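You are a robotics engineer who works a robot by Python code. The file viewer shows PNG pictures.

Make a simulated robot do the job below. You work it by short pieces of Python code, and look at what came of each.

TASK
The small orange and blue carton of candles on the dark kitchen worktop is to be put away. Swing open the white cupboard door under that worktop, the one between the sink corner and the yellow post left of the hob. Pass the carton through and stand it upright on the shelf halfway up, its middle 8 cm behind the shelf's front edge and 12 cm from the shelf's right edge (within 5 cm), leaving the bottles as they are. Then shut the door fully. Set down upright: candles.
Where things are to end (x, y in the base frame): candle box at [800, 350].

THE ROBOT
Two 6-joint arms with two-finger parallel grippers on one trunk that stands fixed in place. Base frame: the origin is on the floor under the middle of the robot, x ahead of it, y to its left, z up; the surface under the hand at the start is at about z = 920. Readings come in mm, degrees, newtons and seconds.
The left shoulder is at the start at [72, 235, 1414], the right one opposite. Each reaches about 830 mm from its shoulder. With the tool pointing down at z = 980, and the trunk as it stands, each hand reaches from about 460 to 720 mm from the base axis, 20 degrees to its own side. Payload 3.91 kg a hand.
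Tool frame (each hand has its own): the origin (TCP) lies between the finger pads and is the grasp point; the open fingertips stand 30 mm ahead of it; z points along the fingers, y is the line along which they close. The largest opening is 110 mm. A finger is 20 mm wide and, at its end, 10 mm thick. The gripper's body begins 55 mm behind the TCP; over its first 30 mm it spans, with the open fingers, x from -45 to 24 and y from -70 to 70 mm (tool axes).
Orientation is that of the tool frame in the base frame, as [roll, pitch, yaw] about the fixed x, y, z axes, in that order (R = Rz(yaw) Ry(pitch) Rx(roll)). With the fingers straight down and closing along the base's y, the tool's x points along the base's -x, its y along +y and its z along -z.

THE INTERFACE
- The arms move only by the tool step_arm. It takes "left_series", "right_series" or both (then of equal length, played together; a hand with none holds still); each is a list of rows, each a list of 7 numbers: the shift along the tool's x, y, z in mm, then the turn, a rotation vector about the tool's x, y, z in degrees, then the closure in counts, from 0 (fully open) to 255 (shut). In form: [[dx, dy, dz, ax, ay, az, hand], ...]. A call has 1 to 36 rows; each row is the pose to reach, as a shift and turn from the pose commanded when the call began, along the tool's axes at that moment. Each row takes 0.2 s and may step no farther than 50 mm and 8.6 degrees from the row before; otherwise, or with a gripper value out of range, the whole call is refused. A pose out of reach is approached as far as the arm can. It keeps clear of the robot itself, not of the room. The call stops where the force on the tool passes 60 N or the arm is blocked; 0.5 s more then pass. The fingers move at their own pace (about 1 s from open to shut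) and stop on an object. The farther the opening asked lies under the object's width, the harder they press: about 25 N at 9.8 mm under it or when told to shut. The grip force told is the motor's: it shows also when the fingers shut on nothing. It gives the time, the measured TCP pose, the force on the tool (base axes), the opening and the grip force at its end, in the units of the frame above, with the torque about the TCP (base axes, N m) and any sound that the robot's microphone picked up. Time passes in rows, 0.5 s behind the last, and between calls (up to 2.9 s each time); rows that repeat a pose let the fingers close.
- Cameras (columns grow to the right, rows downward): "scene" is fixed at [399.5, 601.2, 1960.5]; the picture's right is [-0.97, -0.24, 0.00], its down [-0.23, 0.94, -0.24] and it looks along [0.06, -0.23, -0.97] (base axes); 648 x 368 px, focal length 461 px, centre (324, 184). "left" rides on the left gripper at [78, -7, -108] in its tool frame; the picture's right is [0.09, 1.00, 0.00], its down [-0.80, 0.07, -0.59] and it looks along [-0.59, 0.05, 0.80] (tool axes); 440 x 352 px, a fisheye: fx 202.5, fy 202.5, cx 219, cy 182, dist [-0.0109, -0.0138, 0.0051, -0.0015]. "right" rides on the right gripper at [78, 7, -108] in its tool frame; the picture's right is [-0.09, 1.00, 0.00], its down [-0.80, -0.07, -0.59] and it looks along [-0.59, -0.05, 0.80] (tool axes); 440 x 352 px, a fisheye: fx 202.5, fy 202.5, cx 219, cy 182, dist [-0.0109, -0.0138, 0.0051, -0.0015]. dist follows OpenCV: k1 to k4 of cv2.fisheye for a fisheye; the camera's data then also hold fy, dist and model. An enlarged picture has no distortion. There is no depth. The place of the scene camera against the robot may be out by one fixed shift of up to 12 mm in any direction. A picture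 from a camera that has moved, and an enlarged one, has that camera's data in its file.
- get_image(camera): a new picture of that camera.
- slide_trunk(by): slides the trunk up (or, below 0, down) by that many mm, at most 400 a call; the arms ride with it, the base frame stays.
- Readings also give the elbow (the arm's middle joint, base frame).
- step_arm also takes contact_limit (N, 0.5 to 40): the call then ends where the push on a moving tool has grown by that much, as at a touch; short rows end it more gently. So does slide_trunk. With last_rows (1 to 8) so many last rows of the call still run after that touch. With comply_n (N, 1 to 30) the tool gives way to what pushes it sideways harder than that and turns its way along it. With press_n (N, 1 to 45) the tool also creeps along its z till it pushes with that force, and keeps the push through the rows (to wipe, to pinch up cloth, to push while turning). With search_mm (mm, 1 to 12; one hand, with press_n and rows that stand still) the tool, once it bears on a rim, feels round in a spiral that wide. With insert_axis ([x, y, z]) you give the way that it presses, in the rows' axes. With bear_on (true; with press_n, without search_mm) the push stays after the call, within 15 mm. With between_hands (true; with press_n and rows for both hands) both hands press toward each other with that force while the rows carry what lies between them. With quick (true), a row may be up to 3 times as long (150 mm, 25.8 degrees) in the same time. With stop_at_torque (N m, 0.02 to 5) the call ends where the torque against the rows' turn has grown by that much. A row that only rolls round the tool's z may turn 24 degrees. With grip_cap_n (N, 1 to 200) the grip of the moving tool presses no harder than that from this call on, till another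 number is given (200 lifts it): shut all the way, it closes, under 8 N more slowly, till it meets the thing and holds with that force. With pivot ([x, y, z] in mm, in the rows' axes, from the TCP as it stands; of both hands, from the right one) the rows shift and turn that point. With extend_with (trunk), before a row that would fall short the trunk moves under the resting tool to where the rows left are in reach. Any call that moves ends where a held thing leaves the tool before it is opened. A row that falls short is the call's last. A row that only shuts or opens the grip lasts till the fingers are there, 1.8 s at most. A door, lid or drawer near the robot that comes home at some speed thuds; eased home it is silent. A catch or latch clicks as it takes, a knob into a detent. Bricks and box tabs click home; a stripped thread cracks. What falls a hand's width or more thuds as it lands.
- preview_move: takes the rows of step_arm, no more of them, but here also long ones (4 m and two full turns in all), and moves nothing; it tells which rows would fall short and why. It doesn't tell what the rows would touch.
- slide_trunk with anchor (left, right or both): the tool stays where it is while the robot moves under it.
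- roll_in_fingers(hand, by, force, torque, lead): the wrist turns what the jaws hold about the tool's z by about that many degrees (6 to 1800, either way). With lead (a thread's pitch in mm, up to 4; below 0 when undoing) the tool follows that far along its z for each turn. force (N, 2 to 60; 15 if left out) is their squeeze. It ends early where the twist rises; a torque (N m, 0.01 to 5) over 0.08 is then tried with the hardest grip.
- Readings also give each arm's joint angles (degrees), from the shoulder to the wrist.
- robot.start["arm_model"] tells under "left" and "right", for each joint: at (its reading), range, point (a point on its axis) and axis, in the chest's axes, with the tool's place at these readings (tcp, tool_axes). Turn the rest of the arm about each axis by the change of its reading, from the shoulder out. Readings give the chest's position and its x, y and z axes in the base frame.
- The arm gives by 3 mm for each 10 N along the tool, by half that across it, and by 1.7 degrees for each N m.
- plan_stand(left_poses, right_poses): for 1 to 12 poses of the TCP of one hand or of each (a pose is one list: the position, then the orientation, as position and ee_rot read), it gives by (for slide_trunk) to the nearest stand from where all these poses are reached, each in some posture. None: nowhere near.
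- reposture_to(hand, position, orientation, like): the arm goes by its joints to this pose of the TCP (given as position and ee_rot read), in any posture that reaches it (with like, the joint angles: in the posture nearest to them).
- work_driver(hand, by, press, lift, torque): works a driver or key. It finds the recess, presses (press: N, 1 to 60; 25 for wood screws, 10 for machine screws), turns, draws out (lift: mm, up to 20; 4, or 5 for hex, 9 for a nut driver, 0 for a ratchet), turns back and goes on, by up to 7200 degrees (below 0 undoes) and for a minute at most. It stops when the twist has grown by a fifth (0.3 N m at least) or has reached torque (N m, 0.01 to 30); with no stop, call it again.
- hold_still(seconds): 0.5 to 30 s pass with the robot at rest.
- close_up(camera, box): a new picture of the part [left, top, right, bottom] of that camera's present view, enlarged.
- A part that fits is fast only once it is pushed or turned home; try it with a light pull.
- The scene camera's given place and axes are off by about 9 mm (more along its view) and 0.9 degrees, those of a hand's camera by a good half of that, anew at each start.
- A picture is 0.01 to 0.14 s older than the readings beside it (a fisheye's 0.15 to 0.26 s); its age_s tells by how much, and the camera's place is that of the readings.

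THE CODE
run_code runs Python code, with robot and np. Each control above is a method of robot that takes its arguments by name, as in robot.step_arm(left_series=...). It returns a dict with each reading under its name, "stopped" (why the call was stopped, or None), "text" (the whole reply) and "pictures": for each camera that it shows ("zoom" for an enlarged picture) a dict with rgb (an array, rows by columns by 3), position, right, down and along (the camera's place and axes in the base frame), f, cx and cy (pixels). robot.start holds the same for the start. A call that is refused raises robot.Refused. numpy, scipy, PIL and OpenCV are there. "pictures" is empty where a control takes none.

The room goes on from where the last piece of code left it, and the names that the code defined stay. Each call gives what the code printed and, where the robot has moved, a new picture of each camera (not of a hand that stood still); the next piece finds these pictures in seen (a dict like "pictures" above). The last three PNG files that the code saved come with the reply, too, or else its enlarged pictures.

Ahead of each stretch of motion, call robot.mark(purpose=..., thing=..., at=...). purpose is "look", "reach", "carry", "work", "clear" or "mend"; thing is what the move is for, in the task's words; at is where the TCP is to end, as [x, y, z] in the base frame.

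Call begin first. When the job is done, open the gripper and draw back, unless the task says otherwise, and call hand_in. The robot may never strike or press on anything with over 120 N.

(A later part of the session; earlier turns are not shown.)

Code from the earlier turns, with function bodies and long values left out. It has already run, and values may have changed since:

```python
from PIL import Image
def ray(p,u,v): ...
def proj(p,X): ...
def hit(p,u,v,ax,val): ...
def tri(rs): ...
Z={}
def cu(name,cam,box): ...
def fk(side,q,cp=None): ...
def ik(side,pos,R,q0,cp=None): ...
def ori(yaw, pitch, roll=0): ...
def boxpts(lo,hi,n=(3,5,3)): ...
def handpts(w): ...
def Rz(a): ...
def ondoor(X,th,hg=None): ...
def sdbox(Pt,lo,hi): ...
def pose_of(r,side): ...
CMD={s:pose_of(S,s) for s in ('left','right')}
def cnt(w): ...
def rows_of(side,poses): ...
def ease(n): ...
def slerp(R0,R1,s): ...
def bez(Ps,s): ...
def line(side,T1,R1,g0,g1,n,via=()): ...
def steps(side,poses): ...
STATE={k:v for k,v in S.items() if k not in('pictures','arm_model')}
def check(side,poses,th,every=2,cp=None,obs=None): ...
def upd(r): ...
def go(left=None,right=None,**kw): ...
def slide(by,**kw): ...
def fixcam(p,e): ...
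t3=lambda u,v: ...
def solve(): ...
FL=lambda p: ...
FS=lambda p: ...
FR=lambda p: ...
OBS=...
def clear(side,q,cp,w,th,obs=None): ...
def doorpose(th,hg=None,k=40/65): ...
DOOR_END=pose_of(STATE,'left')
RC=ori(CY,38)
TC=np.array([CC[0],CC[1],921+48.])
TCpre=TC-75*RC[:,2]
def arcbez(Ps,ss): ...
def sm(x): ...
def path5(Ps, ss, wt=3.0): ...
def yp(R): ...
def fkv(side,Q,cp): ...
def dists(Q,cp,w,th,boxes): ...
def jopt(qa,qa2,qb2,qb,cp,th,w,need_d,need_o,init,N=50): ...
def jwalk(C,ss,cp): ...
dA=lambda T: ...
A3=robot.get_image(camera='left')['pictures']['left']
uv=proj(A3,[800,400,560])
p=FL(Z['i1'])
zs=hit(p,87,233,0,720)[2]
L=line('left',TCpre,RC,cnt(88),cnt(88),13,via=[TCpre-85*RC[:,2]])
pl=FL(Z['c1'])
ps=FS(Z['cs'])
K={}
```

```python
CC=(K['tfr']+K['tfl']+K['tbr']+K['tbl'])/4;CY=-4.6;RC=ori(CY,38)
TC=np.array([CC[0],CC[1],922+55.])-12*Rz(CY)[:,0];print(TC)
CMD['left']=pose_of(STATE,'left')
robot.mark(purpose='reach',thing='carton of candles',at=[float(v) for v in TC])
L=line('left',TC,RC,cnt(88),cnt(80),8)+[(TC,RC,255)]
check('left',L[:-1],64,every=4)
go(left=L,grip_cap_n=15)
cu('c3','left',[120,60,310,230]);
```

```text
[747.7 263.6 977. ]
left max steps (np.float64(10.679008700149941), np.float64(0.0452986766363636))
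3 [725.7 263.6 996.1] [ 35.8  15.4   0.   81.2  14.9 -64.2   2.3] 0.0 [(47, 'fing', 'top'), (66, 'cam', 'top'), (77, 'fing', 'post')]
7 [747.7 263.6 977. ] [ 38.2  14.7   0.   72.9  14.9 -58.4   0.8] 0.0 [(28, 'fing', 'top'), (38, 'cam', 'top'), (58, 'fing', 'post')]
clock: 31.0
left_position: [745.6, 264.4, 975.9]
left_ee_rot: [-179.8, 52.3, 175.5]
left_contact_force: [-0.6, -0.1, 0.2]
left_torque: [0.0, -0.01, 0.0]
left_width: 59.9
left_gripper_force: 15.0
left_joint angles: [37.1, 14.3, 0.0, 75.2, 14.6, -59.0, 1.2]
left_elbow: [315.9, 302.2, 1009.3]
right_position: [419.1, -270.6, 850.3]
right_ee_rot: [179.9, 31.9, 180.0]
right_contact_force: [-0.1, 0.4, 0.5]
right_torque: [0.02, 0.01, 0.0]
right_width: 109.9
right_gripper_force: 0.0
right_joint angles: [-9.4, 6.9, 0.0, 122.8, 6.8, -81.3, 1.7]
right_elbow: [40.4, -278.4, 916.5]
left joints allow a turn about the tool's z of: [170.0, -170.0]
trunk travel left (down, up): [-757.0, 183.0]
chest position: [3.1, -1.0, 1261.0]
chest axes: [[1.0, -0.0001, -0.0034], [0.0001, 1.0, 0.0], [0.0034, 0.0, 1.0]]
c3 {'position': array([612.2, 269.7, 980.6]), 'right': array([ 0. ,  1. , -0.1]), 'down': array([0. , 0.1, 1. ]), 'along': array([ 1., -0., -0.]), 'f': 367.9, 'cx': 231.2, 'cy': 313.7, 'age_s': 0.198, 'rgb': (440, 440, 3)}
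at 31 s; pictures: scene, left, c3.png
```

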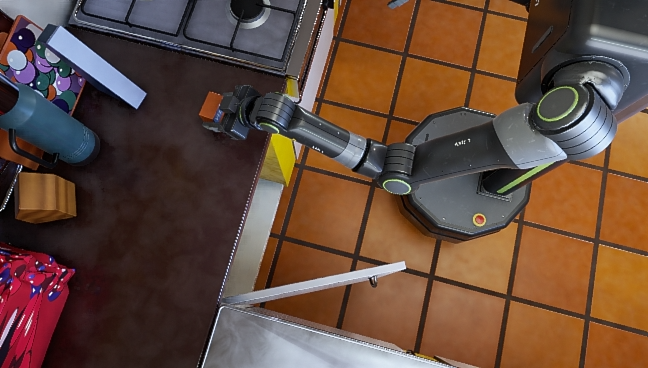

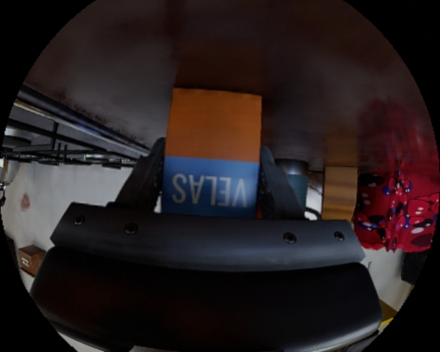

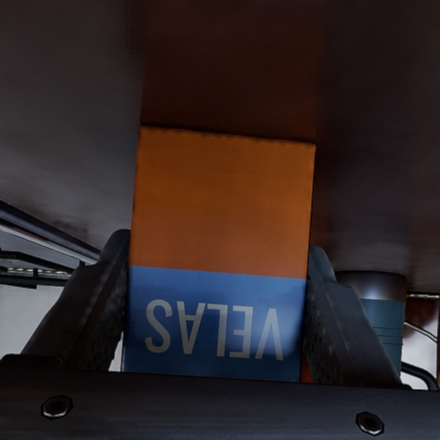

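```python
CMD['left']=pose_of(STATE,'left');Tg,Rg=CMD['left']
COFF=Rg.T@(np.array([CC[0],CC[1],922.])-Tg);print(COFF)
RP=Rz(4.6)@Rg
T1=np.array([570,325,1010.])
L=line('left',T1,RP,255,255,12,via=[Tg+[0,0,50],T1+[70,-15,10]])
check('left',L,64)
q=np.array(STATE['left_joint angles']);cp=np.array(STATE['chest position'])
for T,R,g in L:q,e=ik('left',T,R,q,cp)
for dz in range(0,-401,-50): print(dz,clear('left',q,cp+[0,0,dz],60,64)[:3],clear('right',np.array(STATE['right_joint angles']),cp+[0,0,dz],110,64)[:1])
print(robot.preview_move(left_series=rows_of('left',L))['text'])
```

```text
[34.  -0.6 44.1]
left max steps (np.float64(29.277382640438063), np.float64(0.5696759259259264))
1 [743.9 265.1 986.1] [ 37.9  15.1   0.   75.1  14.9 -60.    1.6] 0.0 [(37, 'fing', 'top'), (48, 'cam', 'top'), (69, 'fing', 'post')]
3 [ 726.8  272.3 1004.4] [ 36.2  16.5   0.   81.7  15.  -64.8   3.7] 0.0 [(55, 'fing', 'top'), (72, 'cam', 'top'), (89, 'fing', 'post')]
5 [ 684.   289.1 1015.5] [ 30.7  19.5   0.   93.2  16.3 -70.7   6.7] 0.0 [(66, 'fing', 'top'), (106, 'fing', 'post'), (107, 'body', 'top')]
7 [ 629.2  308.5 1016. ] [ 23.1  23.7   0.  105.2  18.5 -74.5  10.6] 0.0 [(67, 'fing', 'top'), (98, 'upper', 'door'), (115, 'fore', 'door')]
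9 [ 586.1  321.2 1012.1] [ 16.7  27.3   0.  113.3  20.  -75.6  14.3] 0.0 [(69, 'fing', 'top'), (85, 'upper', 'door'), (102, 'fore', 'door')]
11 [ 570.  325. 1010.] [ 14.2  28.6   0.  116.1  20.4 -75.7  15.7] 0.0 [(75, 'fing', 'top'), (86, 'upper', 'door'), (103, 'fore', 'door')]
0 [(75, 'fing', 'top'), (86, 'upper', 'door'), (103, 'fore', 'door')] [(132, 'fing', 'hob')]
-50 [(42, 'fing', 'top'), (55, 'upper', 'door'), (72, 'fore', 'door')] [(132, 'fing', 'hob')]
-100 [(32, 'fing', 'top'), (41, 'upper', 'door'), (54, 'fore', 'door')] [(132, 'fing', 'hob')]
-150 [(41, 'upper', 'door'), (51, 'fore', 'door'), (54, 'fing', 'top')] [(134, 'fing', 'hob')]
-200 [(41, 'upper', 'door'), (51, 'fore', 'door'), (77, 'fing', 'post')] [(149, 'fing', 'hob')]
-250 [(41, 'upper', 'door'), (51, 'fore', 'door'), (77, 'fing', 'post')] [(153, 'body', 'hob')]
-300 [(41, 'upper', 'door'), (51, 'fore', 'door'), (77, 'fing', 'post')] [(168, 'body', 'hob')]
-350 [(41, 'upper', 'door'), (51, 'fore', 'door'), (77, 'fing', 'post')] [(193, 'body', 'hob')]
-400 [(41, 'upper', 'door'), (51, 'fore', 'door'), (77, 'fing', 'post')] [(216, 'fing', 'post')]
every row is in reach
at 31 s; pictures: scene
```

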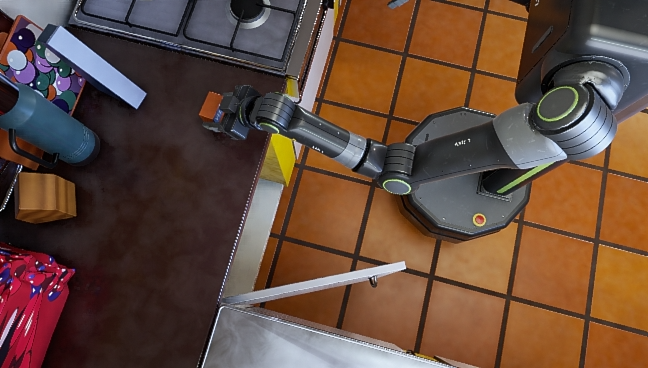

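```python
T1=np.array([565,308,1010.])
L=line('left',T1,RP,255,255,12,via=[Tg+[0,0,50],T1+[70,-15,10]])
robot.mark(purpose='carry',thing='carton of candles',at=[782.,350.,605.])
r=go(left=L)
if not r['stopped'] and 55<r['left_width']<63:
    slide(-350)
    cu('j1','left',[130,70,230,190]);cu('j2','left',[250,80,370,190]);cu('j3','left',[120,60,310,230]);
```

```text
clock: 33.9
left_position: [565.4, 306.7, 1011.4]
left_ee_rot: [-179.8, 52.1, -179.6]
left_contact_force: [-0.4, 0.2, -1.7]
left_torque: [0.02, 0.05, 0.03]
left_width: 59.9
left_gripper_force: 15.2
left_joint angles: [14.1, 23.7, 0.0, 119.4, 16.1, -79.5, 14.8]
left_elbow: [188.5, 372.2, 959.5]
right_position: [419.2, -270.3, 850.3]
right_ee_rot: [180.0, 31.9, 180.0]
right_contact_force: [-0.4, 0.5, 0.1]
right_torque: [-0.03, 0.01, 0.03]
right_width: 109.9
right_gripper_force: 0.0
right_joint angles: [-9.3, 6.9, 0.0, 122.6, 6.8, -81.3, 1.7]
right_elbow: [43.8, -276.2, 917.5]
left joints allow a turn about the tool's z of: [180.0, -150.0]
trunk travel left (down, up): [-757.0, 183.0]
chest position: [4.8, 1.3, 1261.4]
chest axes: [[1.0, 0.0, -0.0027], [0.0, 1.0, -0.0004], [0.0027, 0.0004, 1.0]]
clock: 38.8
left_position: [565.2, 307.7, 662.7]
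left_ee_rot: [-179.8, 52.1, -179.6]
left_contact_force: [0.1, -0.7, -2.1]
left_torque: [-0.04, -0.01, -0.01]
left_width: 59.9
left_gripper_force: 15.1
left_joint angles: [14.3, 23.8, 0.0, 119.3, 16.2, -79.5, 14.8]
left_elbow: [190.0, 371.8, 606.4]
right_position: [418.5, -270.1, 499.5]
right_ee_rot: [180.0, 31.9, 180.0]
right_contact_force: [-0.6, -0.2, 0.8]
right_torque: [0.0, 0.03, 0.0]
right_width: 109.9
right_gripper_force: 0.1
right_joint angles: [-9.2, 6.9, 0.0, 122.5, 6.8, -81.3, 1.7]
right_elbow: [42.0, -277.6, 564.7]
trunk travel left (down, up): [-407.0, 533.0]
chest position: [3.1, 0.9, 912.4]
chest axes: [[1.0, 0.0, -0.0027], [0.0, 1.0, -0.0005], [0.0027, 0.0005, 1.0]]
j1 {'position': array([431.6, 300.8, 666.7]), 'right': array([-0.1,  1. , -0.1]), 'down': array([0. , 0.1, 1. ]), 'along': array([ 1. ,  0.1, -0. ]), 'f': 612.1, 'cx': 365.7, 'cy': 413.9, 'age_s': 0.193, 'rgb': (440, 440, 3)}
j2 {'position': array([431.6, 300.8, 666.7]), 'right': array([-0.1,  1. , -0.1]), 'down': array([0. , 0.1, 1. ]), 'along': array([ 1. ,  0.1, -0. ]), 'f': 476.9, 'cx': -73.7, 'cy': 381.4, 'age_s': 0.193, 'rgb': (440, 440, 3)}
j3 {'position': array([431.6, 300.8, 666.7]), 'right': array([-0.1,  1. , -0.1]), 'down': array([0. , 0.1, 1. ]), 'along': array([ 1. ,  0.1, -0. ]), 'f': 367.9, 'cx': 231.2, 'cy': 313.7, 'age_s': 0.193, 'rgb': (440, 440, 3)}
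at 39 s; pictures: scene, right, left, j1.png, j2.png, j3.png
```

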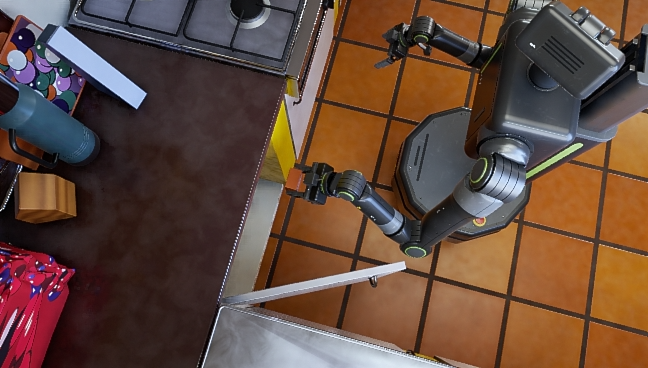

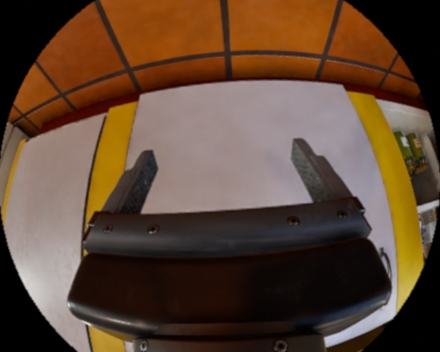

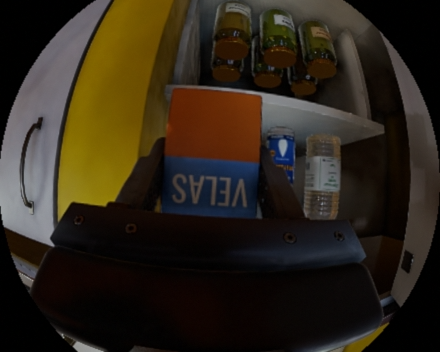

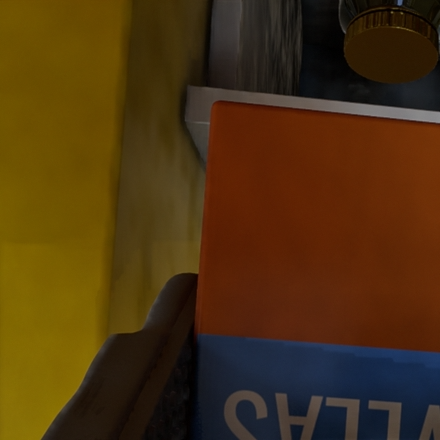

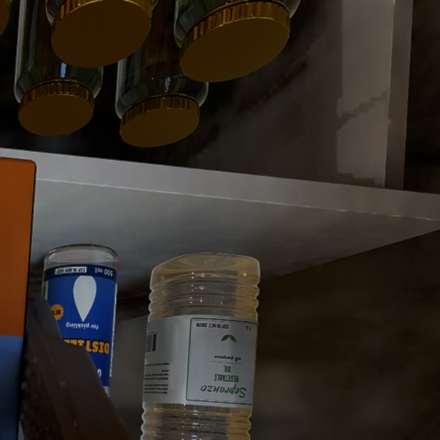

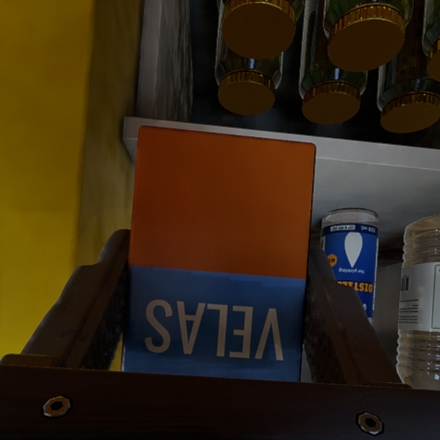

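```python
A5=seen['left']
h=lambda u,v:((u+.5)/2-.5,(v+.5)/2-.5)
c1=tri([ray(FL(Z['i2']),*h(86,228)),ray(FL(Z['j1']),185,120)]);print('right top corner',c1)
print('right lower corner',tri([ray(FL(Z['i2']),*h(89,184)),ray(FL(Z['j1']),187,85)]))
cu('j4','left',[345,100,395,150])
c2=tri([ray(FL(Z['i3']),289,236),ray(FL(A5),384,133)]);print('left top corner',c2)
zs=c1[0][2]
print('canola base',[hit(FL(Z['i2']),*h(u,v),2,zs+1) for u,v in [(365,503),(385,498),(430,503),(480,513),(500,527)]])
print('vinegar base',hit(FL(Z['i2']),*h(720,533),2,zs+1),hit(FL(Z['j2']),82,244,2,zs+1))
print('oil base',hit(FL(Z['i3']),90,317,2,zs+1),hit(FL(Z['j2']),215,253,2,zs+1))
```

```text
right top corner (array([742.7, 227.1, 525.6]), [0.2, 0.2])
right lower corner (array([742.1, 226.6, 508.5]), [0.5, 0.5])
j4 {'position': array([431.6, 300.8, 666.7]), 'right': array([-0.1,  1. , -0.1]), 'down': array([0. , 0.1, 1. ]), 'along': array([ 1. ,  0.1, -0. ]), 'f': 715.5, 'cx': -523.5, 'cy': 510.9, 'age_s': 0.193, 'rgb': (440, 440, 3)}
left top corner (array([736.4, 678.1, 530.3]), [0.3, 0.3])
canola base [array([857. , 326.1, 526.6]), array([853. , 333.6, 526.6]), array([853.1, 351.2, 526.6]), array([855.8, 371.2, 526.6]), array([862.6, 380.1, 526.6])]
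vinegar base [852.7 466.  526.6] [858.3 465.1 526.6]
oil base [844.7 582.6 526.6] [849.4 584.5 526.6]
at 39 s; pictures: j4.png
```

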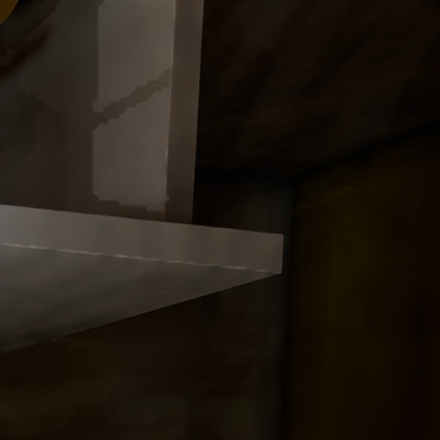

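```python
print('left top corner',tri([ray(FL(Z['i3']),289,236),ray(FL(Z['j4']),282,272)]))
OBS['shelf']=([720,228,505],[1200,680,535]);OBS['rail']=([654,228,860],[700,700,893])
CMD['left']=pose_of(STATE,'left')
Th=np.array([800,349,565.])-RP@COFF;print(Th)
L=line('left',Th,RP,255,255,13,via=[[670,349,645]])
check('left',L,64)
t=robot.preview_move(left_series=rows_of('left',L))['text'];print(t)
if 'short' not in t:
    go(left=L)
    A6=robot.get_image(camera='left')['pictures']['left']
    Image.fromarray(np.clip(255*(A6['rgb']/255.)**.6,0,255).astype('uint8')).resize((1320,1056),Image.LANCZOS).save('A6.png')
    cu('k1','left',[140,0,300,120]);cu('k2','right',[385,125,440,215])
```

```text
left top corner (array([735.1, 677.9, 530.7]), [1.1, 1.1])
[785.9 349.7 618.9]
left max steps (np.float64(26.355090904363376), np.float64(0.041520443881157824))
1 [578.6 312.8 660.4] [ 15.9  24.9   0.  115.1  17.4 -77.2  14.3] 0.0 [(51, 'upper', 'door'), (65, 'fore', 'door'), (82, 'fing', 'post')]
3 [613.1 324.3 654.3] [ 19.6  25.4   0.  107.   18.7 -73.   12.3] 0.0 [(42, 'upper', 'door'), (59, 'fore', 'door'), (77, 'body', 'post')]
5 [660.1 336.3 645.4] [ 25.1  25.1   0.   95.2  19.7 -67.3   9. ] 0.0 [(42, 'upper', 'door'), (50, 'body', 'post'), (59, 'fore', 'door')]
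7 [710.6 344.8 635.2] [ 31.8  24.    0.   81.2  20.5 -60.7   4.8] 0.0 [(53, 'body', 'post'), (59, 'upper', 'door'), (74, 'fing', 'shelf')]
9 [754.7 348.8 625.8] [ 38.6  22.9   0.   66.9  21.3 -53.9   0.8] 0.0 [(57, 'body', 'post'), (65, 'fing', 'shelf'), (74, 'wrist', 'post')]
11 [782.  349.6 619.8] [ 43.6  22.1   0.   56.4  22.1 -48.7  -2.2] 0.0 [(58, 'body', 'post'), (58, 'fing', 'shelf'), (75, 'wrist', 'post')]
12 [785.9 349.7 618.9] [ 44.4  22.    0.   54.8  22.3 -47.9  -2.7] 0.0 [(58, 'body', 'post'), (58, 'fing', 'shelf'), (75, 'wrist', 'post')]
every row is in reach
clock: 41.8
left_position: [786.6, 350.3, 618.6]
left_ee_rot: [-179.8, 52.4, 179.7]
left_contact_force: [-0.1, -1.0, -1.8]
left_torque: [-0.03, -0.01, 0.03]
left_width: 59.9
left_gripper_force: 14.7
left_joint angles: [43.5, 21.8, 0.0, 57.1, 21.9, -48.9, -2.2]
left_elbow: [345.7, 335.1, 697.1]
right_position: [418.5, -270.0, 499.0]
right_ee_rot: [180.0, 31.9, 180.0]
right_contact_force: [0.1, 1.0, -0.3]
right_torque: [0.01, 0.0, 0.02]
right_width: 109.9
right_gripper_force: 0.2
right_joint angles: [-9.3, 6.8, 0.0, 122.6, 6.8, -81.2, 1.6]
right_elbow: [42.1, -275.1, 567.0]
left joints allow a turn about the tool's z of: [170.0, -170.0]
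trunk travel left (down, up): [-407.0, 533.0]
chest position: [4.1, 0.9, 912.7]
chest axes: [[1.0, 0.0, -0.0038], [0.0, 1.0, -0.0005], [0.0038, 0.0005, 1.0]]
k1 {'position': array([653.1, 343.6, 622.6]), 'right': array([-0. ,  1. , -0.1]), 'down': array([0. , 0.1, 1. ]), 'along': array([ 1.,  0., -0.]), 'f': 348.6, 'cx': 216.5, 'cy': 525.9, 'age_s': 0.219, 'rgb': (440, 440, 3)}
k2 {'position': array([ 295.4, -261.2,  551.2]), 'right': array([0.1, 1. , 0. ]), 'down': array([ 0.4, -0.1,  0.9]), 'along': array([ 0.9, -0. , -0.4]), 'f': 102.6, 'cx': 219.8, 'cy': 219.8, 'age_s': 0.178, 'rgb': (440, 440, 3)}
at 42 s; pictures: scene, left, A6.png, k1.png, k2.png
```

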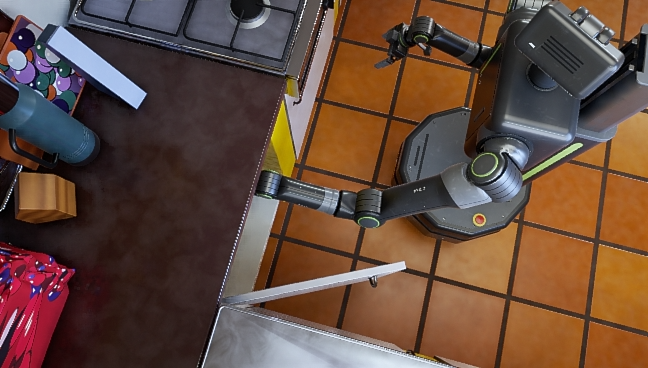

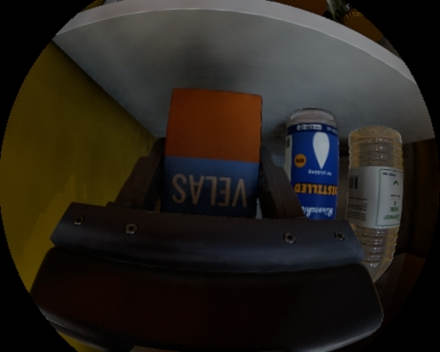

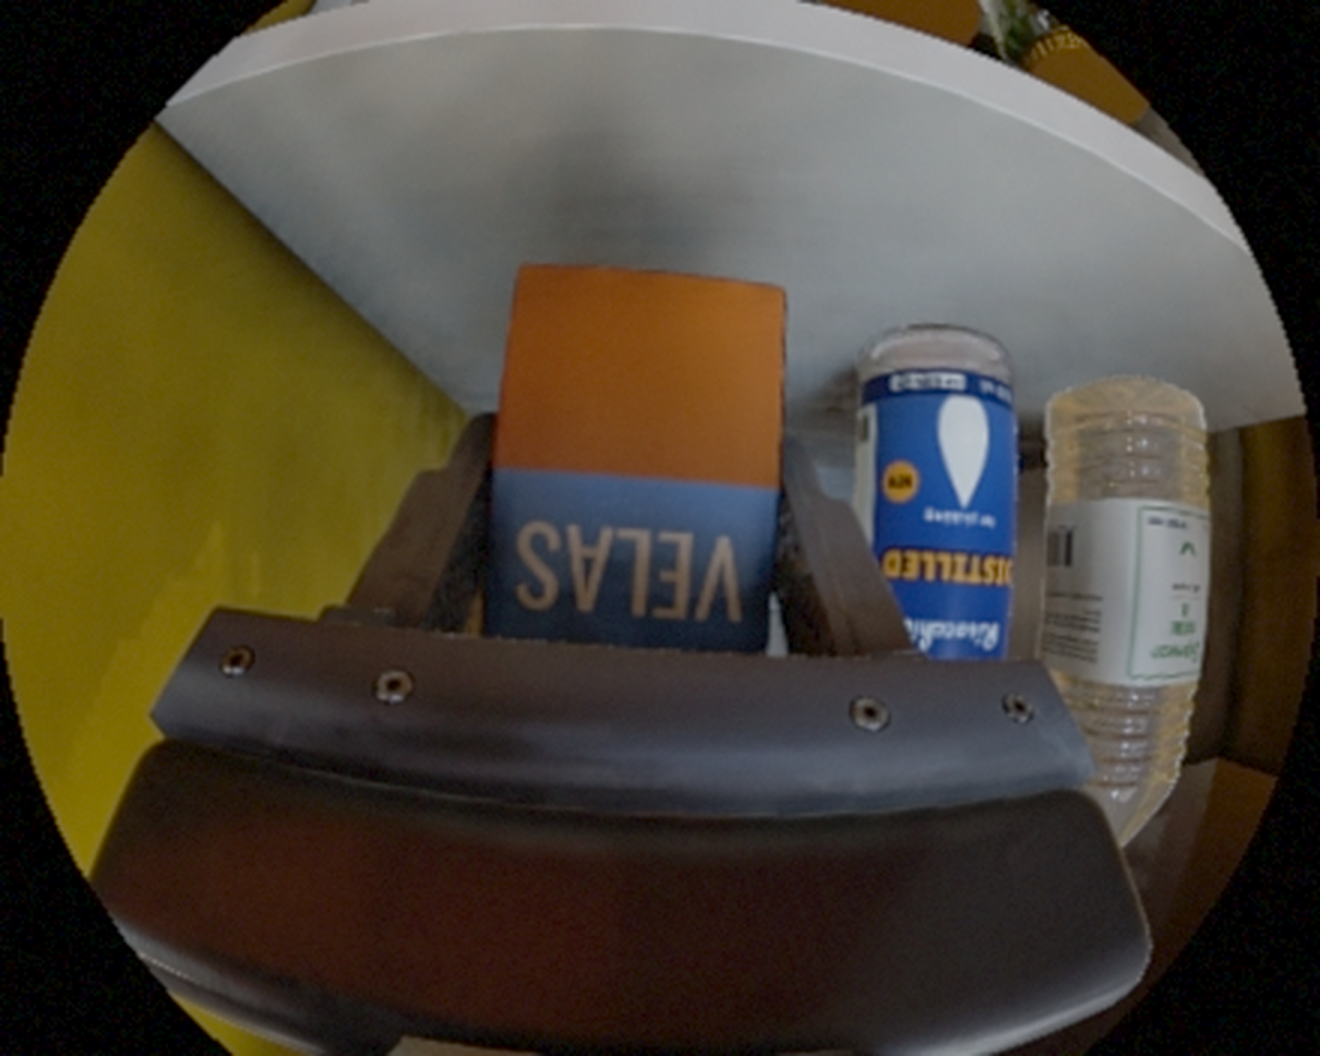

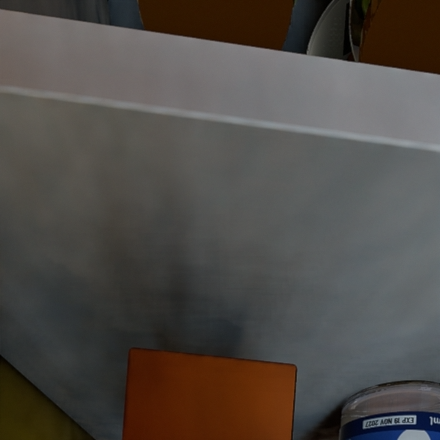

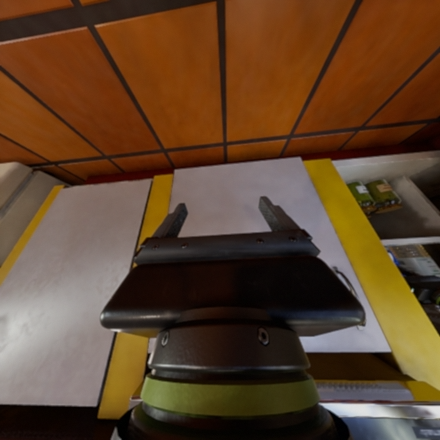

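```python
for z in (524,528,532,536):
    print(z,hit(FL(Z['k1']),220,119,2,z),hit(FL(Z['j2']),100,186,2,z),hit(FL(Z['i2']),*h(440,268),2,z),'| vin',hit(FL(Z['k1']),410,380,2,z),'| right edge',hit(FL(A6),*t3(300,262),2,z),'canola',hit(FL(Z['i2']),*h(430,503),2,z+2))
```

```text
524 [746.3 347.2 524. ] [748.5 433.  524. ] [743.9 342.1 524. ] | vin [868.9 473.1 524. ] | right edge [850.4 216.  524. ] canola [853.8 351.2 526. ]
528 [742.9 347.2 528. ] [739.9 429.5 528. ] [740.  341.8 528. ] | vin [860.6 468.1 528. ] | right edge [842.9 221.2 528. ] canola [848.9 350.9 530. ]
532 [739.6 347.3 532. ] [731.4 425.9 532. ] [736.1 341.5 532. ] | vin [852.4 463.2 532. ] | right edge [835.4 226.5 532. ] canola [844.  350.5 534. ]
536 [736.2 347.3 536. ] [722.9 422.4 536. ] [732.1 341.3 536. ] | vin [844.2 458.2 536. ] | right edge [827.9 231.8 536. ] canola [839.1 350.2 538. ]
at 42 s; pictures: none, as the robot has not moved
```

```python
CMD['left']=pose_of(STATE,'left');T0=CMD['left'][0]
Tp=np.array([810,348,529.])-RP@COFF;print(Tp)
robot.mark(purpose='carry',thing='carton of candles',at=[float(v) for v in Tp])
Tm=Tp+[0,0,7]
L=[(bez([T0,Tm+[0,0,18],Tm],s),RP,255) for s in np.linspace(0,1,8)[1:]]+[(Tm-[0,0,1.7*k],RP,255) for k in range(1,9)]
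go(left=L,contact_limit=4)
cu('k3','left',[120,60,310,230]);
```

```text
[795.9 348.7 582.9]
clock: 44.7
left_position: [796.7, 347.9, 586.7]
left_ee_rot: [-179.9, 52.4, -179.8]
left_contact_force: [0.3, 0.8, 1.9]
left_torque: [-0.01, 0.01, 0.04]
left_width: 59.9
left_gripper_force: 14.8
left_joint angles: [45.0, 20.3, 0.0, 48.4, 22.0, -41.9, -4.3]
left_elbow: [351.0, 325.3, 701.7]
right_position: [417.1, -269.4, 500.2]
right_ee_rot: [179.9, 31.9, 180.0]
right_contact_force: [0.5, -0.6, -0.6]
right_torque: [-0.02, -0.02, -0.04]
right_width: 109.9
right_gripper_force: 0.1
right_joint angles: [-9.3, 6.8, 0.0, 122.6, 6.8, -81.2, 1.6]
right_elbow: [42.1, -275.1, 567.0]
left joints allow a turn about the tool's z of: [160.0, -170.0]
trunk travel left (down, up): [-407.0, 533.0]
chest position: [3.9, 0.8, 912.7]
chest axes: [[1.0, 0.0, -0.0035], [0.0, 1.0, -0.0003], [0.0035, 0.0003, 1.0]]
stopped in row 12 (left hand): the force on the tool changed by as much as was asked; the commanded pose now lies on the row's line, as far along as the tool got
k3 {'position': array([662.6, 342.3, 590.7]), 'right': array([-0.1,  1. , -0.1]), 'down': array([0. , 0.1, 1. ]), 'along': array([ 1. ,  0.1, -0. ]), 'f': 367.9, 'cx': 231.2, 'cy': 313.7, 'age_s': 0.196, 'rgb': (440, 440, 3)}
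at 45 s; pictures: scene, left, k3.png
```

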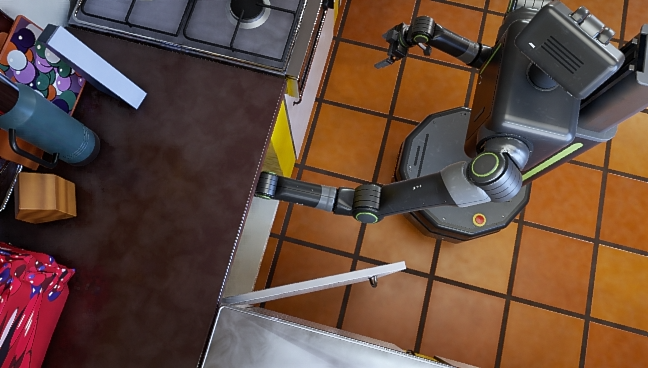

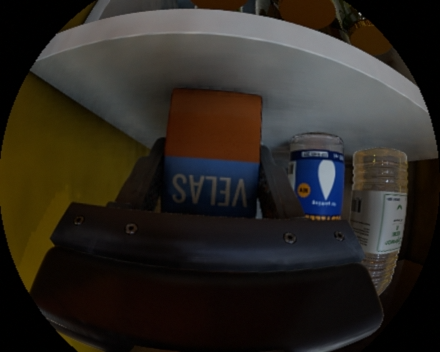

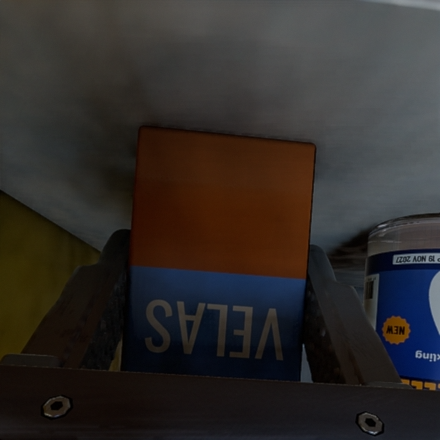

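```python
CMD['left']=pose_of(STATE,'left');T0,R0=CMD['left']
T1=np.array([500,305,600.])
L=[(T0,R0,cnt(80))]*2+line('left',T1,R0,cnt(80),cnt(80),15,via=[T0+[-100,0,15],[610,310,605]])
check('left',L,64)
t=robot.preview_move(left_series=rows_of('left',L))['text'];print(t)
if 'short' not in t:
    robot.mark(purpose='clear',thing='carton of candles',at=[float(v) for v in T1])
    go(left=L)
    p=cu('m1','left',[165,115,285,215])
    Image.fromarray(np.clip(255*(p['rgb']/255.)**.6,0,255).astype('uint8')).resize((880,880),Image.LANCZOS).save('m1b.png')
    cu('s8','scene',[330,220,500,368]);
```

```text
left max steps (np.float64(29.374726673814077), np.float64(0.0))
1 [796.7 347.9 586.7] [ 46.3  20.4   0.   45.2  23.  -40.4  -5.6] 0.0 [(25, 'fing', 'shelf'), (56, 'body', 'post'), (63, 'fing', 'post')]
3 [782.2 347.6 588.8] [ 42.8  20.7   0.   52.2  21.9 -43.7  -3.5] 0.0 [(28, 'fing', 'shelf'), (55, 'body', 'post'), (63, 'fing', 'post')]
5 [745.1 344.8 593.5] [ 35.6  21.4   0.   66.6  20.1 -50.2   0.6] 0.0 [(32, 'fing', 'shelf'), (53, 'body', 'post'), (60, 'fing', 'post')]
7 [694.4 336.9 598.3] [ 27.4  21.7   0.   82.2  18.3 -57.    4.7] 0.0 [(38, 'fing', 'shelf'), (45, 'body', 'post'), (52, 'fing', 'post')]
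9 [637.7 325.3 601.4] [ 19.1  21.5   0.   96.6  16.5 -62.6   8. ] 0.0 [(42, 'fing', 'post'), (56, 'body', 'post'), (62, 'upper', 'door')]
11 [581.5 314.3 602.2] [ 11.3  20.9   0.  108.8  14.8 -66.6  10.1] 0.0 [(55, 'fing', 'post'), (82, 'upper', 'door'), (85, 'fore', 'door')]
13 [533.6 307.5 601.3] [  4.4  20.5   0.  117.8  13.6 -68.6  11.3] 0.0 [(95, 'fing', 'post'), (95, 'fore', 'door'), (109, 'upper', 'door')]
15 [504.2 305.2 600.2] [  0.   20.5   0.  122.7  13.1 -69.1  11.8] 0.0 [(101, 'fore', 'door'), (122, 'fing', 'post'), (130, 'upper', 'door')]
16 [500. 305. 600.] [ -0.6  20.5   0.  123.4  13.1 -69.1  11.9] 0.0 [(102, 'fore', 'door'), (127, 'fing', 'post'), (133, 'upper', 'door')]
every row is in reach
clock: 48.9
left_position: [496.4, 304.6, 600.4]
left_ee_rot: [-179.9, 52.2, -179.6]
left_contact_force: [0.5, -0.2, 0.4]
left_torque: [0.0, 0.01, -0.01]
left_width: 79.7
left_gripper_force: 0.2
left_joint angles: [-1.0, 19.6, 0.0, 124.5, 12.4, -69.9, 11.6]
left_elbow: [91.5, 356.4, 581.6]
right_position: [417.0, -269.4, 500.2]
right_ee_rot: [180.0, 31.9, 180.0]
right_contact_force: [0.0, 1.2, -0.9]
right_torque: [0.0, -0.01, 0.01]
right_width: 109.9
right_gripper_force: 0.2
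right_joint angles: [-9.2, 6.8, 0.0, 122.4, 6.8, -81.2, 1.6]
right_elbow: [43.1, -274.1, 567.0]
left joints allow a turn about the tool's z of: [180.0, -160.0]
trunk travel left (down, up): [-407.0, 533.0]
chest position: [2.0, 1.0, 912.0]
chest axes: [[1.0, 0.0, -0.0021], [0.0, 1.0, -0.0004], [0.0021, 0.0004, 1.0]]
m1 {'position': array([362.8, 297.4, 605. ]), 'right': array([-0.1,  1. , -0.1]), 'down': array([0. , 0.1, 1. ]), 'along': array([ 1. ,  0.1, -0. ]), 'f': 690.3, 'cx': 196.3, 'cy': 284.5, 'age_s': 0.203, 'rgb': (440, 440, 3)}
s8 {'position': array([ 399.5,  601.2, 1960.5]), 'right': array([-1. , -0.2,  0. ]), 'down': array([-0.2,  0.9, -0.2]), 'along': array([ 0.1, -0.2, -1. ]), 'f': 1146.4, 'cx': 97.7, 'cy': -89.5, 'age_s': 0.064, 'rgb': (368, 648, 3)}
at 49 s; pictures: scene, left, m1.png, m1b.png, s8.png
```

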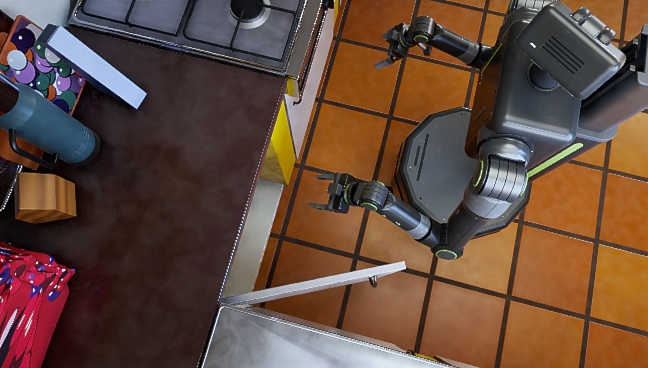

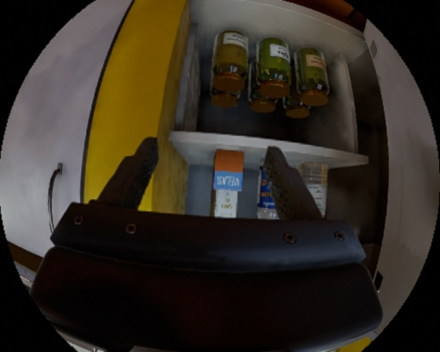

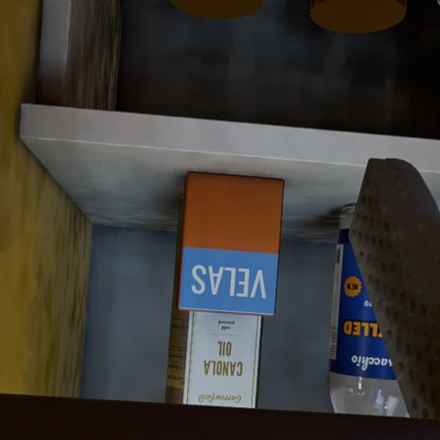

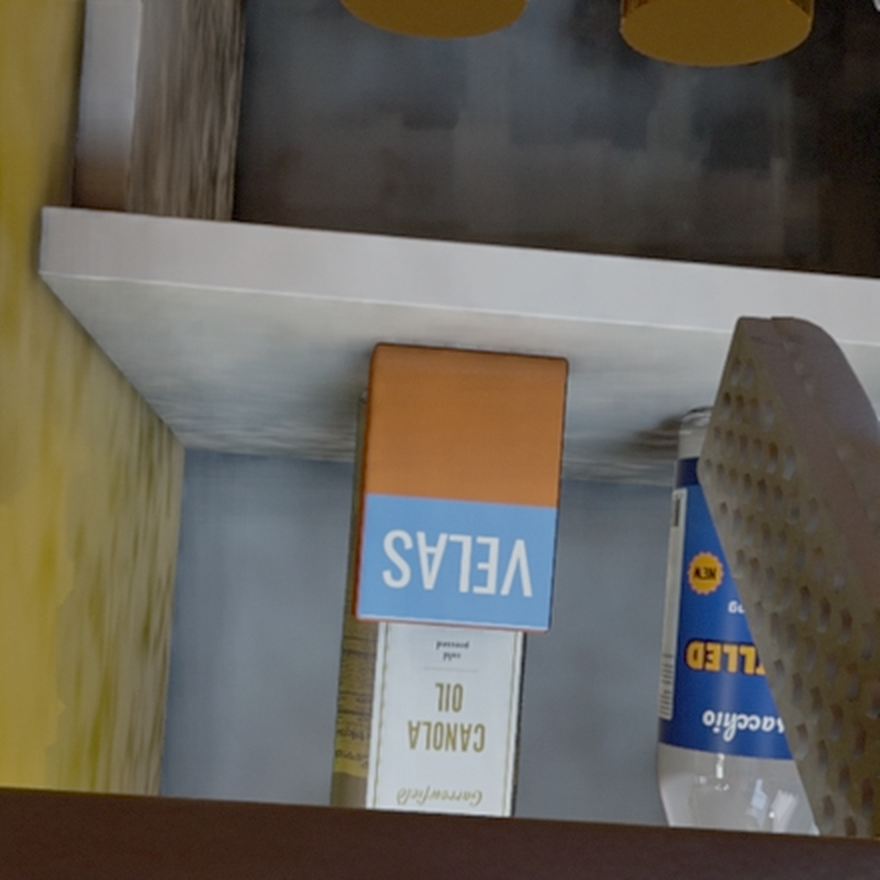

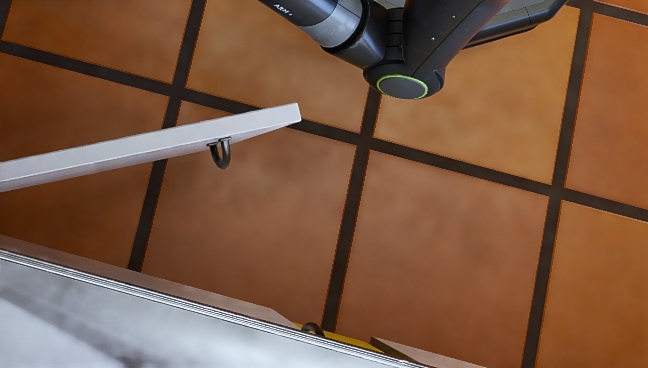

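```python
p=FL(Z['m1'])
print('carton front',[hit(p,*h(u,v),0,794) for u,v in [(376,343),(568,358),(359,617),(549,629)]],'shelf corner',hit(p,*h(39,272),0,739))
TE,RE=DOOR_END
Tpg=TE+1.5*RE[:,1]-28*RE[:,2]
robot.mark(purpose='reach',thing='white cupboard door handle',at=[float(v) for v in TE])
slide(350)
T0,R0=CMD['left']
CP=[[*T0,*yp(R0)],[330,300,870,4,58],[85,335,765,12,76],[135,550,785,-3,74],[*(Tpg-55*RE[:,2]),-17,46],[*Tpg,*yp(RE)]]
ss=ease(27)
L=[(T,R,cnt(80-(80-20)*sm(s/.3))) for (T,R),s in zip(path5(CP,ss,4),ss)]
check('left',L,64,every=1)
t=robot.preview_move(left_series=rows_of('left',L))['text'];print(t)
```

```text
carton front [array([794. , 319.6, 532. ]), array([794. , 379.3, 531.6]), array([794. , 320.4, 616.2]), array([794. , 379.2, 615.8])] shelf corner [739.  227.6 530.5]
clock: 53.6
left_position: [499.1, 304.1, 948.5]
left_ee_rot: [-179.9, 52.1, -179.6]
left_contact_force: [-0.2, 0.0, -0.1]
left_torque: [0.0, -0.02, -0.01]
left_width: 79.7
left_gripper_force: 0.1
left_joint angles: [-1.1, 19.5, 0.0, 124.5, 12.4, -69.8, 11.6]
left_elbow: [91.6, 352.3, 933.0]
right_position: [416.1, -268.3, 849.7]
right_ee_rot: [179.9, 31.9, 180.0]
right_contact_force: [0.0, -0.5, -0.6]
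right_torque: [-0.01, 0.02, 0.01]
right_width: 109.9
right_gripper_force: 0.1
right_joint angles: [-9.3, 6.7, 0.0, 122.4, 6.7, -81.2, 1.5]
right_elbow: [42.1, -273.5, 917.5]
trunk travel left (down, up): [-757.0, 183.0]
chest position: [3.1, 1.3, 1262.5]
chest axes: [[1.0, 0.0, -0.0022], [0.0, 1.0, -0.0004], [0.0022, 0.0004, 1.0]]
left max steps (np.float64(35.34753163663652), np.float64(4.871061366734675))
0 [496.9 304.1 947.5] [ -0.8  19.9   0.  123.6  12.6 -69.7  11.7] 0.0 [(106, 'fing', 'top'), (134, 'fing', 'rail'), (137, 'fing', 'post')]
1 [490.6 303.9 944.6] [ -1.6  19.8   0.  124.2  12.5 -70.3  11.7] 0.0 [(112, 'fing', 'top'), (139, 'fing', 'rail'), (141, 'fing', 'hob')]
2 [480.5 303.9 939.9] [ -2.9  19.6   0.  125.2  12.4 -71.2  11.8] 0.0 [(122, 'fing', 'top'), (146, 'fing', 'hob'), (148, 'fing', 'rail')]
3 [466.8 303.9 933.6] [ -4.7  19.4   0.  126.5  12.3 -72.3  11.8] 0.0 [(135, 'fing', 'top'), (154, 'fing', 'hob'), (159, 'fore', 'door')]
4 [449.8 304.4 925.9] [ -7.   19.2   0.  128.   12.1 -73.4  11.9] 0.0 [(152, 'fing', 'top'), (164, 'fore', 'door'), (166, 'fing', 'hob')]
5 [430.  305.5 916.9] [ -9.8  19.1   0.  129.6  12.  -74.3  12.1] 0.0 [(162, 'cam', 'door'), (169, 'body', 'door'), (171, 'fore', 'door')]
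6 [407.5 307.4 906.7] [-13.   19.1   0.  131.1  12.1 -74.9  12.3] 0.0 [(156, 'body', 'door'), (156, 'cam', 'door'), (176, 'fore', 'door')]
7 [382.9 310.6 895.6] [-16.7  19.6   0.  132.4  12.4 -75.   12.7] 0.0 [(140, 'body', 'door'), (151, 'cam', 'door'), (172, 'fing', 'door')]
8 [356.4 315.3 883.7] [-20.8  20.5   0.  133.4  13.  -74.3  13.2] 0.0 [(123, 'body', 'door'), (149, 'cam', 'door'), (159, 'fing', 'door')]
9 [328.5 322.  871.2] [-25.3  22.1   0.  134.   14.  -72.8  14. ] 0.0 [(104, 'body', 'door'), (141, 'fing', 'door'), (146, 'cam', 'door')]
10 [299.8 331.2 858.4] [-29.9  24.5   0.  133.9  15.4 -70.3  15.2] 0.0 [(89, 'body', 'door'), (122, 'fing', 'door'), (140, 'cam', 'door')]
11 [270.9 343.6 845.5] [-34.7  27.8   0.  133.1  17.3 -66.5  16.5] 0.0 [(77, 'body', 'door'), (106, 'fing', 'door'), (129, 'wrist', 'door')]
12 [242.8 359.7 832.7] [-39.4  32.1   0.  131.3  19.6 -61.5  17.8] 0.0 [(62, 'body', 'door'), (88, 'fing', 'door'), (118, 'wrist', 'door')]
13 [216.7 380.3 820.8] [-43.8  37.2   0.  128.6  22.5 -55.1  18.7] 0.0 [(53, 'body', 'door'), (72, 'fing', 'door'), (110, 'wrist', 'door')]
14 [194.6 405.9 810.2] [-47.7  42.8   0.  124.7  26.  -47.3  18.6] 0.0 [(55, 'body', 'door'), (58, 'fing', 'door'), (103, 'wrist', 'door')]
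15 [179.2 435.5 802. ] [-50.6  48.4   0.  119.7  30.9 -38.5  16.3] 0.0 [(52, 'fing', 'door'), (58, 'body', 'door'), (99, 'wrist', 'door')]
16 [172.4 466.6 796.7] [-52.2  53.2   0.  114.   38.3 -29.4  10.2] 0.0 [(46, 'fing', 'door'), (54, 'body', 'door'), (95, 'wrist', 'door')]
17 [174.1 495.3 794.3] [-52.4  56.6   0.  107.9  51.5 -21.3  -3. ] 0.0 [(45, 'fing', 'door'), (56, 'body', 'door'), (95, 'wrist', 'door')]
18 [182.1 519.1 793.6] [-51.4  58.5   0.  101.9  75.1 -16.1 -27.6] 0.0 [(38, 'fing', 'door'), (56, 'body', 'door'), (80, 'body', 'sink')]
19 [193.8 537.1 793.5] [-49.4  59.1   0.   96.3 105.1 -15.6 -59.3] 0.0 [(34, 'fing', 'door'), (56, 'body', 'door'), (59, 'body', 'sink')]
20 [207.1 549.4 793.2] [-46.7  58.7   0.   91.1 126.4 -19.  -82.5] 0.0 [(35, 'fing', 'door'), (43, 'body', 'sinkh'), (45, 'body', 'sink')]
21 [220.5 556.8 792. ] [-43.7  57.7   0.   86.4 137.4 -23.6 -95.5] 0.0 [(32, 'body', 'sinkh'), (35, 'body', 'sink'), (35, 'fing', 'door')]
22 [232.8 560.2 789.8] [ -40.7   56.3    0.    82.4  142.7  -28.  -102.7] 0.0 [(24, 'body', 'sinkh'), (25, 'fore', 'sink'), (25, 'wrist', 'sink')]
23 [243.1 560.7 786.5] [ -38.1   54.9    0.    79.2  145.1  -31.5 -107. ] 0.0 [(20, 'body', 'sinkh'), (20, 'fore', 'sink'), (20, 'wrist', 'sink')]
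24 [250.8 559.6 782.8] [ -36.1   53.6    0.    76.8  146.1  -33.9 -109.4] 0.0 [(16, 'body', 'sinkh'), (18, 'fore', 'sink'), (18, 'wrist', 'sink')]
25 [255.6 558.3 779.7] [ -34.8   52.7    0.    75.3  146.4  -35.3 -110.7] 0.0 [(15, 'body', 'sinkh'), (17, 'fore', 'sink'), (17, 'wrist', 'sink')]
26 [257.2 557.8 778.5] [ -34.3   52.3    0.    74.8  146.5  -35.8 -111.1] 0.0 [(16, 'body', 'sinkh'), (17, 'fore', 'sink'), (17, 'wrist', 'sink')]
every row is in reach
at 54 s; pictures: scene, right, left
```

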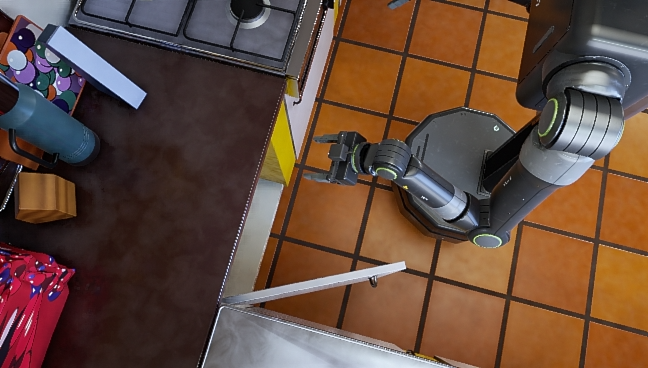

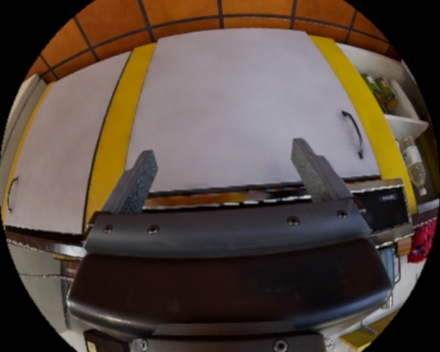

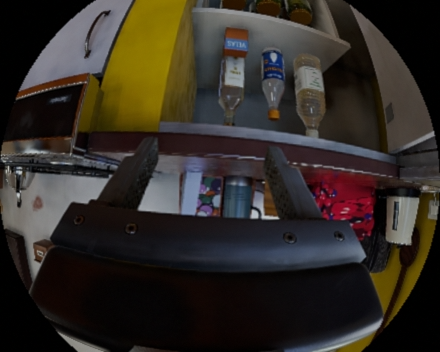

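```python
cu('n1','left',[180,0,290,110])
Tpg=TE+1.5*RE[:,1]-25*RE[:,2]
CP=[[*T0,*yp(R0)],[330,305,870,4,58],[90,340,765,12,76],[140,545,785,-3,74],[*(Tpg-50*RE[:,2]+[0,-4,-4]),-14,48],[*Tpg,-17,39]]
L=[(T,R,cnt(80-(80-19)*sm(s/.3))) for (T,R),s in zip(path5(CP,ss,4),ss)]
check('left',L,64,every=2)
t=robot.preview_move(left_series=rows_of('left',L))['text'];print(t)
if 'short' not in t:
    go(left=L,grip_cap_n=200)
    cu('h6','left',[160,70,280,210]);cu('s9','scene',[345,255,455,350]);
```

```text
n1 {'position': array([364.4, 297. , 953.7]), 'right': array([-0.1,  1. , -0.1]), 'down': array([0. , 0.1, 1. ]), 'along': array([ 1. ,  0.1, -0. ]), 'f': 427.0, 'cx': 163.8, 'cy': 598.9, 'age_s': 0.198, 'rgb': (440, 440, 3)}
left max steps (np.float64(34.38961061804202), np.float64(4.477268328975777))
1 [490.8 304.2 944.7] [ -1.6  19.8   0.  124.2  12.6 -70.3  11.7] 0.0 [(112, 'fing', 'top'), (139, 'fing', 'rail'), (141, 'fing', 'hob')]
3 [467.6 304.8 934. ] [ -4.6  19.6   0.  126.4  12.4 -72.2  12. ] 0.0 [(134, 'fing', 'top'), (154, 'fing', 'hob'), (158, 'fore', 'door')]
5 [431.9 307.  917.6] [ -9.6  19.5   0.  129.3  12.3 -74.1  12.4] 0.0 [(161, 'cam', 'door'), (169, 'body', 'door'), (169, 'fore', 'door')]
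7 [386.2 312.5 896.8] [-16.3  20.2   0.  132.1  12.8 -74.7  13.1] 0.0 [(141, 'body', 'door'), (149, 'cam', 'door'), (172, 'fing', 'door')]
9 [333.4 323.7 872.9] [-24.5  22.7   0.  133.6  14.3 -72.8  14.5] 0.0 [(104, 'body', 'door'), (142, 'fing', 'door'), (144, 'cam', 'door')]
11 [277.5 344.1 847.3] [-33.6  28.    0.  132.9  17.4 -67.1  16.8] 0.0 [(77, 'body', 'door'), (107, 'fing', 'door'), (128, 'wrist', 'door')]
13 [224.2 378.2 822.4] [-42.5  36.6   0.  128.8  22.2 -56.7  18.9] 0.0 [(50, 'body', 'door'), (73, 'fing', 'door'), (108, 'wrist', 'door')]
15 [185.4 429.9 802.1] [-49.1  47.1   0.  120.6  29.9 -41.4  17.2] 0.0 [(49, 'fing', 'door'), (54, 'body', 'door'), (96, 'wrist', 'door')]
17 [178.  488.8 792. ] [-51.2  55.3   0.  109.2  46.5 -24.9   2.5] 0.0 [(40, 'fing', 'door'), (50, 'body', 'door'), (89, 'wrist', 'door')]
19 [196.8 531.6 789.7] [-48.6  58.1   0.   98.1  87.7 -16.3 -40.9] 0.0 [(28, 'fing', 'door'), (48, 'body', 'door'), (67, 'body', 'sinkh')]
21 [223.2 552.8 788. ] [-43.5  57.2   0.   88.8 126.  -20.2 -82.7] 0.0 [(31, 'fing', 'door'), (39, 'body', 'sinkh'), (43, 'body', 'sink')]
23 [245.5 558.4 783.4] [-38.5  54.8   0.   82.  138.8 -26.6 -98.9] 0.0 [(25, 'fing', 'door'), (26, 'body', 'sinkh'), (31, 'fore', 'sink')]
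25 [257.8 557.3 777.7] [ -35.5   52.8    0.    78.3  142.   -30.2 -104.4] 0.0 [(18, 'fing', 'door'), (21, 'body', 'sinkh'), (27, 'fore', 'sink')]
26 [259.4 557.  776.7] [ -35.1   52.4    0.    77.8  142.2  -30.6 -104.9] 0.0 [(17, 'fing', 'door'), (21, 'body', 'sinkh'), (27, 'fore', 'sink')]
every row is in reach
clock: 59.3
left_position: [260.1, 557.5, 777.3]
left_ee_rot: [-179.9, 50.9, 163.1]
left_contact_force: [-0.6, 0.0, 0.5]
left_torque: [0.02, 0.0, 0.02]
left_width: 19.2
left_gripper_force: 0.0
left_joint angles: [-36.0, 52.8, 0.0, 79.0, 143.0, -30.0, -105.3]
left_elbow: [-74.4, 504.3, 1091.8]
right_position: [417.6, -269.1, 850.1]
right_ee_rot: [180.0, 31.9, 180.0]
right_contact_force: [-0.4, -0.7, 0.6]
right_torque: [0.0, 0.0, 0.02]
right_width: 109.9
right_gripper_force: 0.2
right_joint angles: [-9.1, 6.9, 0.0, 122.3, 6.8, -81.3, 1.7]
right_elbow: [42.2, -278.6, 915.5]
left joints allow a turn about the tool's z of: [60.0, -280.0]
trunk travel left (down, up): [-757.0, 183.0]
chest position: [1.5, 2.0, 1262.2]
chest axes: [[1.0, 0.0, -0.0011], [0.0, 1.0, -0.0015], [0.0011, 0.0015, 1.0]]
h6 {'position': array([129.4, 591. , 784.4]), 'right': array([ 0.2,  1. , -0.1]), 'down': array([0.1, 0.1, 1. ]), 'along': array([ 1. , -0.2, -0. ]), 'f': 557.7, 'cx': 216.3, 'cy': 359.7, 'age_s': 0.208, 'rgb': (440, 440, 3)}
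s9 {'position': array([ 399.5,  601.2, 1960.5]), 'right': array([-1. , -0.2,  0. ]), 'down': array([-0.2,  0.9, -0.2]), 'along': array([ 0.1, -0.2, -1. ]), 'f': 1786.0, 'cx': 29.6, 'cy': -275.0, 'age_s': 0.07, 'rgb': (368, 648, 3)}
at 59 s; pictures: scene, left, n1.png, h6.png, s9.png
```

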